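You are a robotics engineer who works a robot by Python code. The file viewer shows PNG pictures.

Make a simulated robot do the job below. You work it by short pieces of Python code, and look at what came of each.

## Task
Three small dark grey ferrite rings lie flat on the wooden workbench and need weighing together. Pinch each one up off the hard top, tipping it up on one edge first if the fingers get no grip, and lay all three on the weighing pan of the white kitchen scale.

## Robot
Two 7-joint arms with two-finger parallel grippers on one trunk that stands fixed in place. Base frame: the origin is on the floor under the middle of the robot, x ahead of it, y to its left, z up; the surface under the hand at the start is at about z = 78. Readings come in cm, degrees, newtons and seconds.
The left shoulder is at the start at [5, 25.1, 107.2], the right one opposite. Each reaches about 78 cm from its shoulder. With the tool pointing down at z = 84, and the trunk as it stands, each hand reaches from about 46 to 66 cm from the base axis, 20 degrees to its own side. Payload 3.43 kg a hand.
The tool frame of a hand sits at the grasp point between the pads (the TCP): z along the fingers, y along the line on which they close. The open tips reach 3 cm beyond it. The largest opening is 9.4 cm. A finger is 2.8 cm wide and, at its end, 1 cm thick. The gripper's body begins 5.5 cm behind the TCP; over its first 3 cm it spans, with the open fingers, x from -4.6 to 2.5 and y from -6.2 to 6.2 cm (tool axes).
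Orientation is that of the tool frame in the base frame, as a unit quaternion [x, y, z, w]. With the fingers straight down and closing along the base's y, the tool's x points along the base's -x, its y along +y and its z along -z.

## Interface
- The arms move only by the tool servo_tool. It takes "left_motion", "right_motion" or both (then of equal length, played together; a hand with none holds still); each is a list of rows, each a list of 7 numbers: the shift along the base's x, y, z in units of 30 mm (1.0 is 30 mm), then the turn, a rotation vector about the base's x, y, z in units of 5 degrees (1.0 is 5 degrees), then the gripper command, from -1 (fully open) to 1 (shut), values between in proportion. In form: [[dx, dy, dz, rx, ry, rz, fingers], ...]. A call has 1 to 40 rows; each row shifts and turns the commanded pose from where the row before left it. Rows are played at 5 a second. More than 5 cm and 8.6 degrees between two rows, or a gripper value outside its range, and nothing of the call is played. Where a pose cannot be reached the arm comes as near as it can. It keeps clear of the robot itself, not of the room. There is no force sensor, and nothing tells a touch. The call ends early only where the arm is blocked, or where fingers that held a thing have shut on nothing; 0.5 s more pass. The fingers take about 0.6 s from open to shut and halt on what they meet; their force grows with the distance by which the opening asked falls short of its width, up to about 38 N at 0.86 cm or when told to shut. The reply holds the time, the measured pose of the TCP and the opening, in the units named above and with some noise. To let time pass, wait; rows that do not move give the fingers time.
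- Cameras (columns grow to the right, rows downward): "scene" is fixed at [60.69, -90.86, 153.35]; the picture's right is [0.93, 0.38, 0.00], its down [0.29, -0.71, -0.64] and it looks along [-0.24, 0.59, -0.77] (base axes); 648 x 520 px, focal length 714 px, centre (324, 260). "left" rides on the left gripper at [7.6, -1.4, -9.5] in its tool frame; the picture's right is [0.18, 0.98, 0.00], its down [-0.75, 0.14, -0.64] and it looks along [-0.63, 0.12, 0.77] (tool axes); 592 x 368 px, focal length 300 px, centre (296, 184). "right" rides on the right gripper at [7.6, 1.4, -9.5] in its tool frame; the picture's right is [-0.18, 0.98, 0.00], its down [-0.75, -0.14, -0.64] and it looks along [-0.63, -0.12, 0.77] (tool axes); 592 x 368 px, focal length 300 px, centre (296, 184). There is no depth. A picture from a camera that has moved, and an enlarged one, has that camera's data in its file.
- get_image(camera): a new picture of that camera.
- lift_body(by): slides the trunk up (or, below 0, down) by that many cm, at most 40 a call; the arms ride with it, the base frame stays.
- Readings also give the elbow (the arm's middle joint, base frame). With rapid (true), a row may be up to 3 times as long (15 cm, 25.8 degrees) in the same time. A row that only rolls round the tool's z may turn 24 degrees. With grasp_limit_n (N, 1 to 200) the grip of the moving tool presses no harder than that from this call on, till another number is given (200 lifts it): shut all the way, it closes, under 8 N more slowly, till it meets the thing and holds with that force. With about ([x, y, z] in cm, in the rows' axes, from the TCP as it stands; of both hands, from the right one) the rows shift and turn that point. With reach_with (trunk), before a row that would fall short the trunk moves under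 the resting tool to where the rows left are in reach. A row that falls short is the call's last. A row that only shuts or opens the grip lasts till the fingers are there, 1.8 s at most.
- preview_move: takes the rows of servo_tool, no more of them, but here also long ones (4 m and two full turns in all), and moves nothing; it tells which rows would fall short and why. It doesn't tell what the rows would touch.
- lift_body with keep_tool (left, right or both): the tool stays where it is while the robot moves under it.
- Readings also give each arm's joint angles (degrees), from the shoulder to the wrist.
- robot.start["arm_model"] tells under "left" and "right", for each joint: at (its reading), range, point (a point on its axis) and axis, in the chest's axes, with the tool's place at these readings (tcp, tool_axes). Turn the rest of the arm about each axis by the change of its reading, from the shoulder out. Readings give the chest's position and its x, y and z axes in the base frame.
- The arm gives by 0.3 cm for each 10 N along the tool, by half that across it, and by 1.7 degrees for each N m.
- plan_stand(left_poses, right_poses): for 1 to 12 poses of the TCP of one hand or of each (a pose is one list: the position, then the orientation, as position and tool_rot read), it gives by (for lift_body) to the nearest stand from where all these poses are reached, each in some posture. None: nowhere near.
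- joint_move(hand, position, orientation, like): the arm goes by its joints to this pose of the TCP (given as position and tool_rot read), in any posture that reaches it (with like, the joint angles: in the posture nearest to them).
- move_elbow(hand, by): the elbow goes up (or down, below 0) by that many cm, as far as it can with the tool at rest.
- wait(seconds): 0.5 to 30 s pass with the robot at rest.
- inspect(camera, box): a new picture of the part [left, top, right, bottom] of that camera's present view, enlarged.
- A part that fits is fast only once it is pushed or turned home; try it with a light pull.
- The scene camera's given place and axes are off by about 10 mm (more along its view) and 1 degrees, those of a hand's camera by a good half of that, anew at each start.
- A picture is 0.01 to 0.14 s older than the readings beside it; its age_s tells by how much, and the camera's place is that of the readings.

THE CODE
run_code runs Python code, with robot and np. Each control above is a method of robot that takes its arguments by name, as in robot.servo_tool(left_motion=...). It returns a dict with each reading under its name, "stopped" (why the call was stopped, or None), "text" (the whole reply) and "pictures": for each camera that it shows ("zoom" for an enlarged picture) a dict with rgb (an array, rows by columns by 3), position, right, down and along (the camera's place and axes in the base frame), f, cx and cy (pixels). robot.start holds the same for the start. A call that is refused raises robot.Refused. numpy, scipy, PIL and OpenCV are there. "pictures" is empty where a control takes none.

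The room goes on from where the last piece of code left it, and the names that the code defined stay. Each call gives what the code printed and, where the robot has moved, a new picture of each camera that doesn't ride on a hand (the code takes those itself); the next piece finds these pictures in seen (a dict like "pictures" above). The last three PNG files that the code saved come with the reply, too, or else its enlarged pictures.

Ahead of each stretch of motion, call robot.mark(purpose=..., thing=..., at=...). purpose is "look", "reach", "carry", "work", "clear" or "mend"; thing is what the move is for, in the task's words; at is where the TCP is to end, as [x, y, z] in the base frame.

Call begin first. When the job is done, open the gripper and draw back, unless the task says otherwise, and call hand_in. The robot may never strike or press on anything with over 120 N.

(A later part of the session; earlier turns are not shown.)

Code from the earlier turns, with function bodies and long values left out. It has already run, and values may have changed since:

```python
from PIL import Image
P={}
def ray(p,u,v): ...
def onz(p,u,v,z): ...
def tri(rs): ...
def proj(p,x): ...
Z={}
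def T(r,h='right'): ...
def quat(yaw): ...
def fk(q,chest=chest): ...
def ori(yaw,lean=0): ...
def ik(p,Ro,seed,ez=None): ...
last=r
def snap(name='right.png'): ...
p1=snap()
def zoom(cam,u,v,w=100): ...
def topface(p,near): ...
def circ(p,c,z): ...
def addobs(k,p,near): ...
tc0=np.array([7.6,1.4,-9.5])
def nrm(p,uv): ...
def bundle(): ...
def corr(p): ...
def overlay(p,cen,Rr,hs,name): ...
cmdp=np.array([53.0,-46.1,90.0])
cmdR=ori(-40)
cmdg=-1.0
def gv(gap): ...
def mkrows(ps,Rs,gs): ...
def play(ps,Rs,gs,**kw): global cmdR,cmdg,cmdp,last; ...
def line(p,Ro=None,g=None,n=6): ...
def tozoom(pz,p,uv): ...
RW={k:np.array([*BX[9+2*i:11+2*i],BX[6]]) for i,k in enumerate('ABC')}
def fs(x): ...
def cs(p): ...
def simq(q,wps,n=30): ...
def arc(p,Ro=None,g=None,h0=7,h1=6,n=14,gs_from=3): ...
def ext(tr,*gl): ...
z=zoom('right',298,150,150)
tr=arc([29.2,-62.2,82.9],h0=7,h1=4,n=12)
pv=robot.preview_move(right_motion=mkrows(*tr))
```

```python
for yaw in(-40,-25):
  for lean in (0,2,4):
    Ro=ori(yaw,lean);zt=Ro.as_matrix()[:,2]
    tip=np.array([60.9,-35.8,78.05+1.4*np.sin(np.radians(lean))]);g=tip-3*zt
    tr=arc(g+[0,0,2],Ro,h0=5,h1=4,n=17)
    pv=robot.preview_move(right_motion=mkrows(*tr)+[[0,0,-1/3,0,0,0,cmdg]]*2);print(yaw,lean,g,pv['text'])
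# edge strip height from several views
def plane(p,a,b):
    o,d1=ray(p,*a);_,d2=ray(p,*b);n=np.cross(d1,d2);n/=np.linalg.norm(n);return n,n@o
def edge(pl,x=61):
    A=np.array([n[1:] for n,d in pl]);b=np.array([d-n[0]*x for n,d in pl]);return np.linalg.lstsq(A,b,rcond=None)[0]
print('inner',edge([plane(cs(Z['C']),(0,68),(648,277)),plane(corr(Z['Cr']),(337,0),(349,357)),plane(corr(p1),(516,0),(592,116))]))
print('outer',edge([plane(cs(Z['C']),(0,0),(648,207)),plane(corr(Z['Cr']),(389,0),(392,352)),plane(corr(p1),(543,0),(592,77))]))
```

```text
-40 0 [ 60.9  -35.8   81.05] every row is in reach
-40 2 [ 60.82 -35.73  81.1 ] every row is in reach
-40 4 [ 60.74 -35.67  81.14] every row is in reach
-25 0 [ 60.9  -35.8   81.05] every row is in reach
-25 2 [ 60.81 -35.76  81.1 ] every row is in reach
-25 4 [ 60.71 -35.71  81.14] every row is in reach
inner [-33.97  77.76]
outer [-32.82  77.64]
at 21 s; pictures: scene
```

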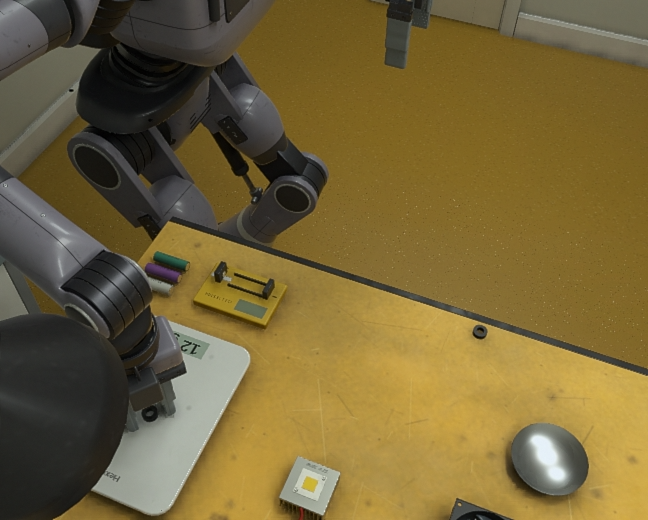

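```python
tr=arc([60.85,-35.82,82.8],h0=7,h1=4,n=17)
print(np.array(tr[0])[:5])
robot.mark(purpose='reach',thing='ferrite ring (near the bench edge)',at=[60.85,-35.82,81.05])
r=play(*tr)
p9=snap()
uv=proj(corr(p9),RW['C']);z=zoom('right',*uv)
print(circ(corr(z),topface(z,tozoom(z,p9,uv)),78.5),p9['position']-T(last)[1]@tc0)
```

```text
[[ 29.24 -62.17  83.33]
 [ 29.74 -61.75  84.35]
 [ 31.   -60.7   85.34]
 [ 32.84 -59.17  86.07]
 [ 35.1  -57.28  86.58]]
stopped None t 24.8 cmd [ 60.85 -35.82  82.8 ] ('right_position', [60.83, -35.86, 82.79]) ('right_tool_rot', [0.341, 0.94, 0.0, -0.002]) ('right_finger_gap', 3.22) ('right_joint angles', [77.9, 25.8, -66.6, 33.0, -110.9, 90.6, -135.3]) ('right_elbow', [32.39, -36.29, 101.98]) [0.07, 0.01, 107.33]
(array([ 60.81, -35.68,  78.5 ]), np.float64(0.8784632076274721), np.float64(0.004118704984615832)) [ 60.84 -35.77  82.69]
at 25 s; pictures: scene, right.png
```

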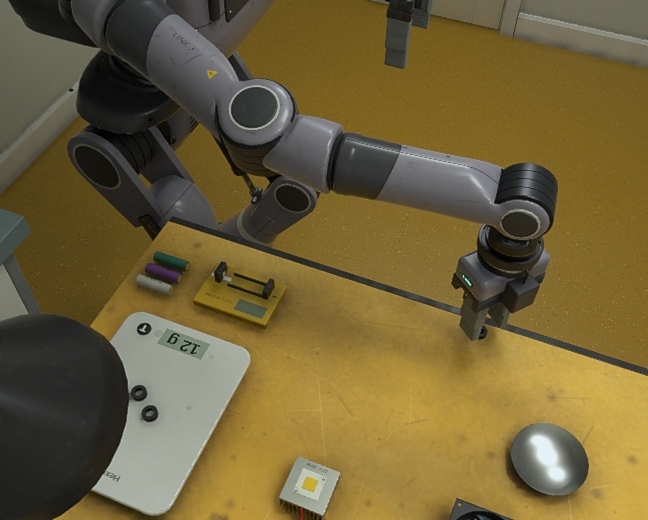

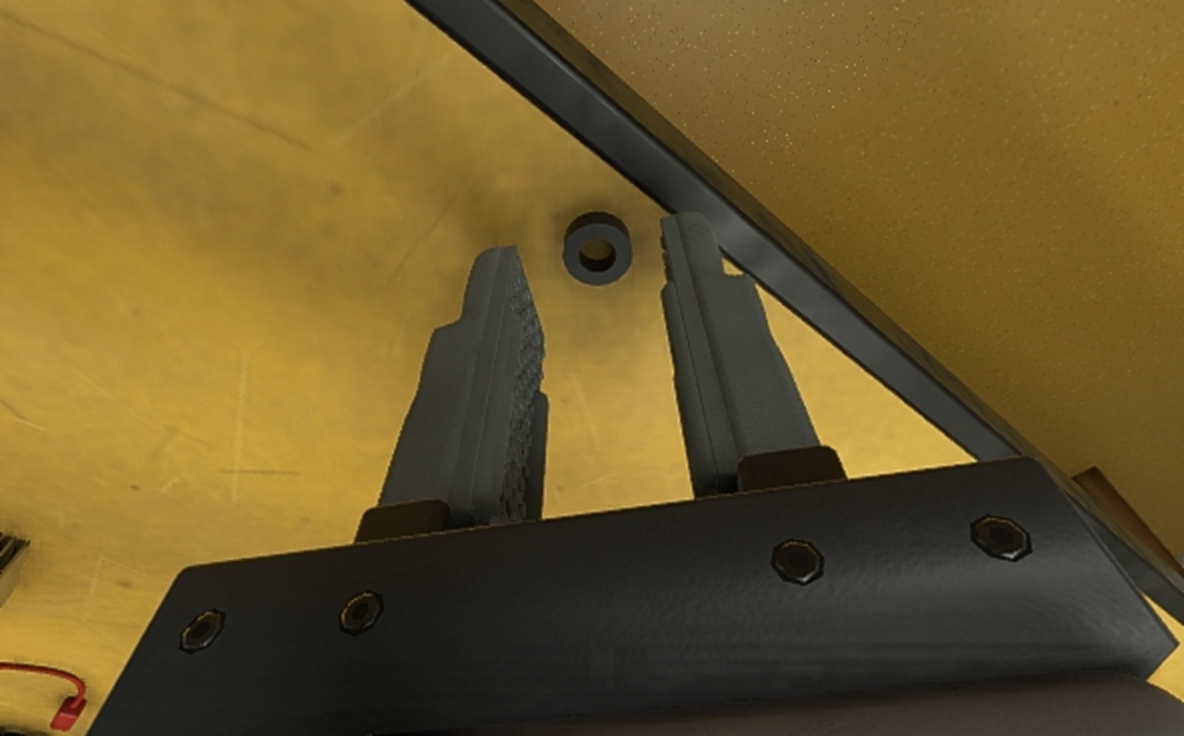

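```python
robot.mark(purpose='reach',thing='ferrite ring (near the bench edge)',at=[60.82,-35.75,81.05])
r=play(*ext(line([60.82,-35.75,81.05],n=4),1.0))
p10=snap()
z=zoom('right',298,150,150);Image.fromarray(z['rgb']).save('z.png')
for uv in [(139,392),(149.5,412.5)]: print(onz(cs(seen['scene']),*uv,80.4))
```

```text
stopped None t 27.7 cmd [ 60.82 -35.75  81.05] ('right_position', [60.75, -35.77, 81.07]) ('right_tool_rot', [0.341, 0.94, 0.0, -0.001]) ('right_finger_gap', 1.52) ('right_joint angles', [76.2, 25.7, -66.8, 32.9, -110.9, 88.7, -135.2]) ('right_elbow', [32.14, -36.38, 101.51]) [0.07, 0.01, 107.33]
[ 26.76 -60.49  80.4 ]
[ 29.22 -62.29  80.4 ]
at 28 s; pictures: scene, right.png, z.png
```

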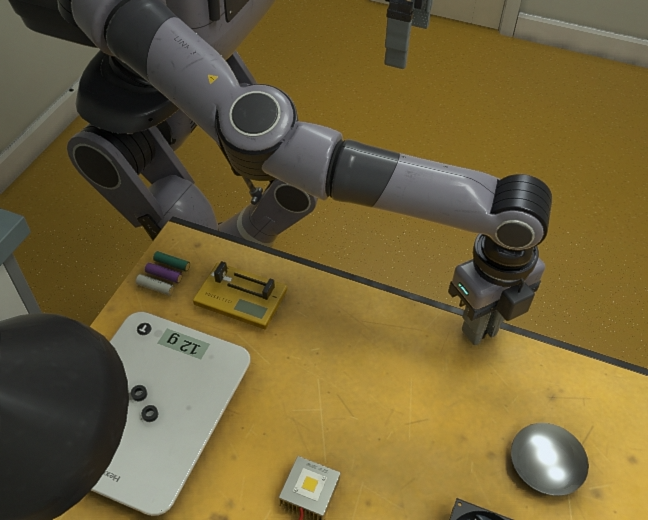

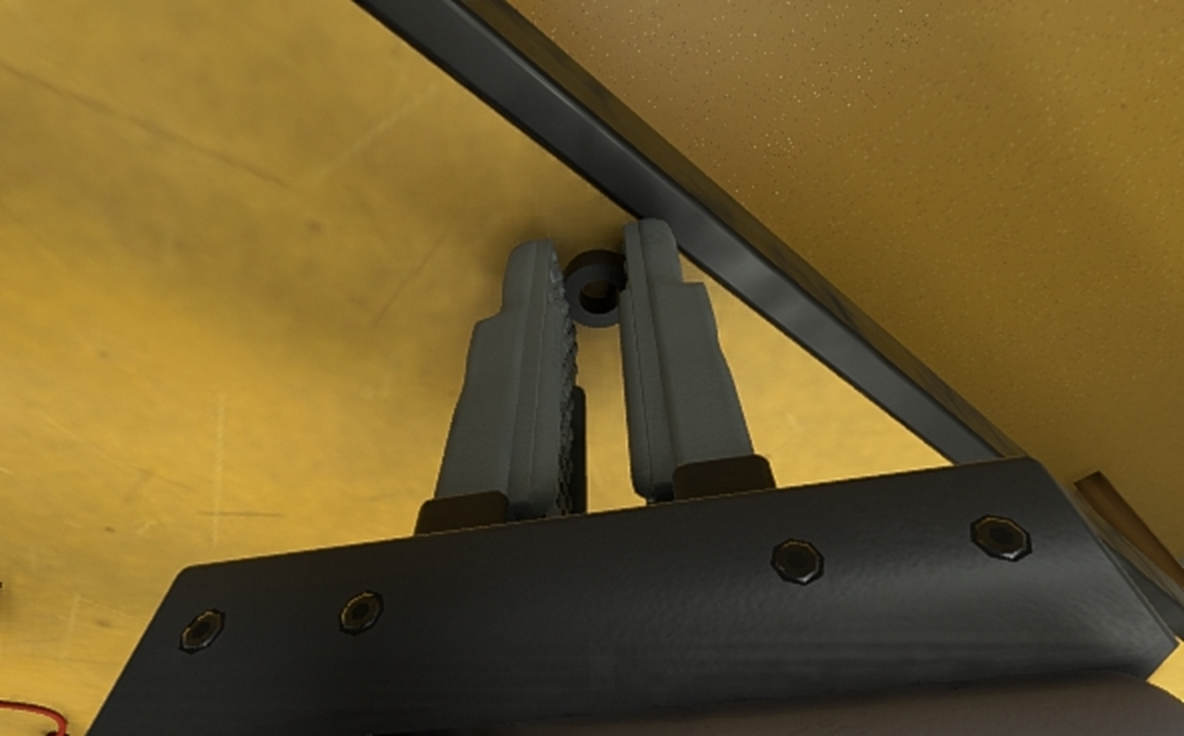

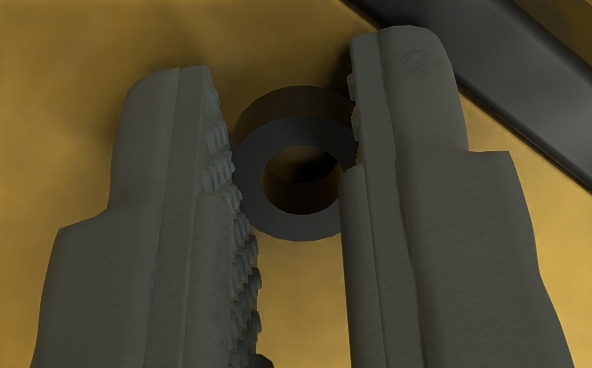

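```python
tr=arc([31.8,-59.2,82.85],h0=8,h1=5,n=17)
pv=robot.preview_move(right_motion=mkrows(*tr));print(pv['text']);print(np.array(tr[0])[-5:])
if 'every row' in pv['text']:
    robot.mark(purpose='carry',thing='ferrite ring to the weighing pan',at=[31.8,-59.2,82.85])
    r=play(*tr)
    if r['stopped'] is None and r['right_finger_gap']>1.3:
        robot.mark(purpose='clear',thing='ferrite ring on the weighing pan',at=[31.8,-59.2,82.85])
        r=play([cmdp],[cmdR],[gv(2.9)])
    p11=snap()
```

```text
every row is in reach
[[ 35.42 -56.27  85.55]
 [ 33.68 -57.68  84.89]
 [ 32.45 -58.68  84.09]
 [ 31.86 -59.15  83.24]
 [ 31.8  -59.2   82.85]]
stopped None t 31.4 cmd [ 31.8  -59.2   82.85] ('right_position', [31.98, -59.32, 82.79]) ('right_tool_rot', [0.34, 0.94, -0.001, 0.001]) ('right_finger_gap', 1.51) ('right_joint angles', [52.3, 96.5, -66.8, 91.3, -86.2, 75.6, -145.0]) ('right_elbow', [4.23, -54.71, 108.98]) [0.06, 0.03, 107.33]
stopped None t 32.2 cmd [ 31.8  -59.2   82.85] ('right_position', [31.91, -59.24, 82.73]) ('right_tool_rot', [0.34, 0.94, -0.001, 0.001]) ('right_finger_gap', 2.9) ('right_joint angles', [52.2, 96.6, -66.9, 91.4, -86.3, 75.4, -145.0]) ('right_elbow', [4.23, -54.71, 108.98]) [0.07, 0.01, 107.32]
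at 32 s; pictures: scene, right.png
```

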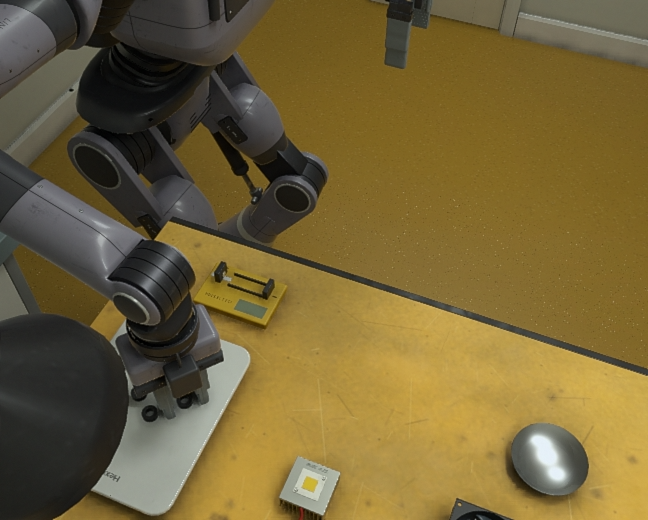

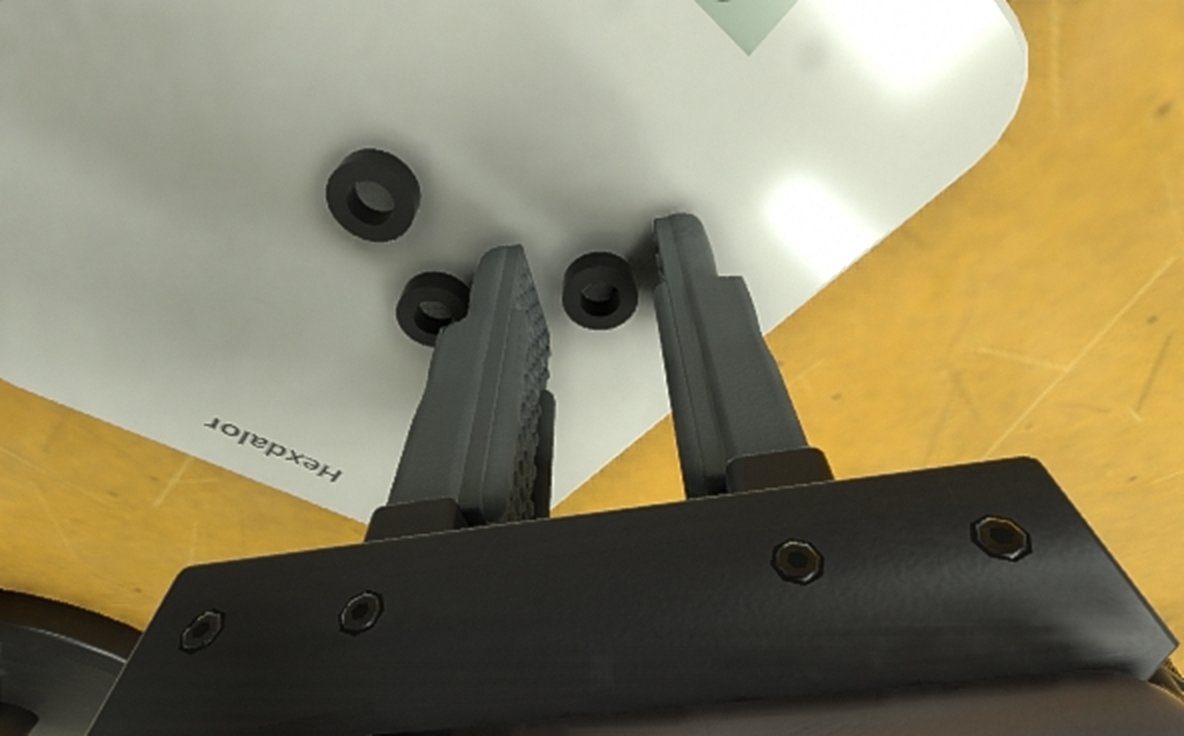

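```python
tr=arc([41,-47,96],g=-1.0,h0=7,h1=-2,n=10,gs_from=3)
pv=robot.preview_move(right_motion=mkrows(*tr));print(pv['text']);print(np.array(tr[0])[:5],tr[2])
if 'every row' in pv['text']:
    robot.mark(purpose='clear',thing='kitchen scale with the three rings',at=[41,-47,96])
    r=play(*tr)
    z=robot.inspect(camera='scene',box=[60,300,334,520])['pictures']['zoom'];Image.fromarray(z['rgb']).save('z.png')
    f=robot.get_image(camera='scene')['pictures']['scene']
    d=np.abs(f['rgb'].astype(int)-P['scene']['rgb'].astype(int)).clip(0,85)*3
    Image.fromarray(d.astype(np.uint8)).save('diff.png')
```

```text
every row is in reach
[[ 31.82 -59.17  83.44]
 [ 32.08 -58.82  84.96]
 [ 32.86 -57.79  86.92]
 [ 34.12 -56.12  88.85]
 [ 35.67 -54.07  90.59]] [0.3829787234042553, 0.3829787234042553, 0.3829787234042553, 0.3829787234042553, -0.3085106382978723, -0.9999999999999999, -0.9999999999999999, -0.9999999999999999, -0.9999999999999999, -0.9999999999999999]
stopped None t 34.8 cmd [ 41. -47.  96.] ('right_position', [40.98, -46.93, 96.24]) ('right_tool_rot', [0.341, 0.94, 0.002, -0.001]) ('right_finger_gap', 9.41) ('right_joint angles', [68.9, 73.3, -48.8, 93.9, -94.6, 111.0, -122.5]) ('right_elbow', [14.94, -53.29, 104.89]) [0.07, 0.01, 107.33]
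at 35 s; pictures: scene, z.png, diff.png
```

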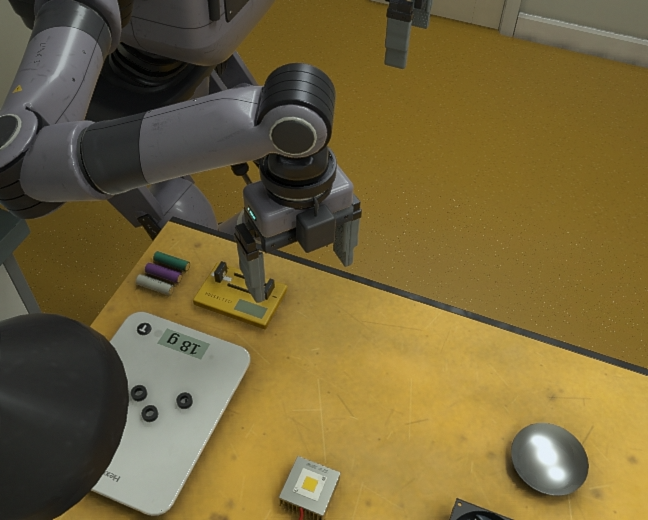

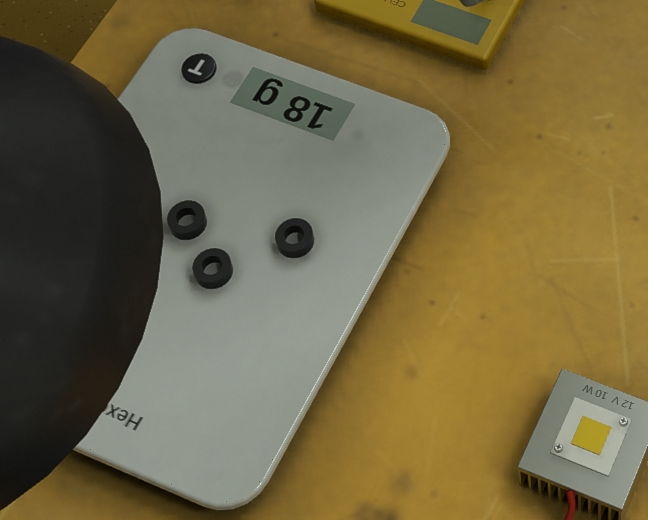

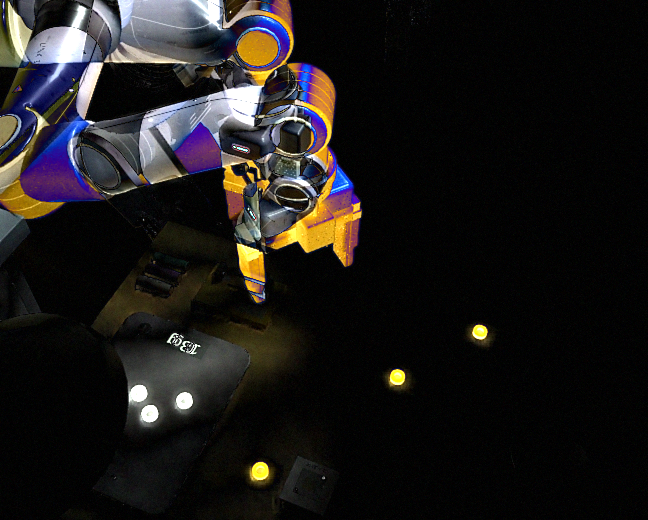

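Request:
hand_in()

```text
Handed in.
```

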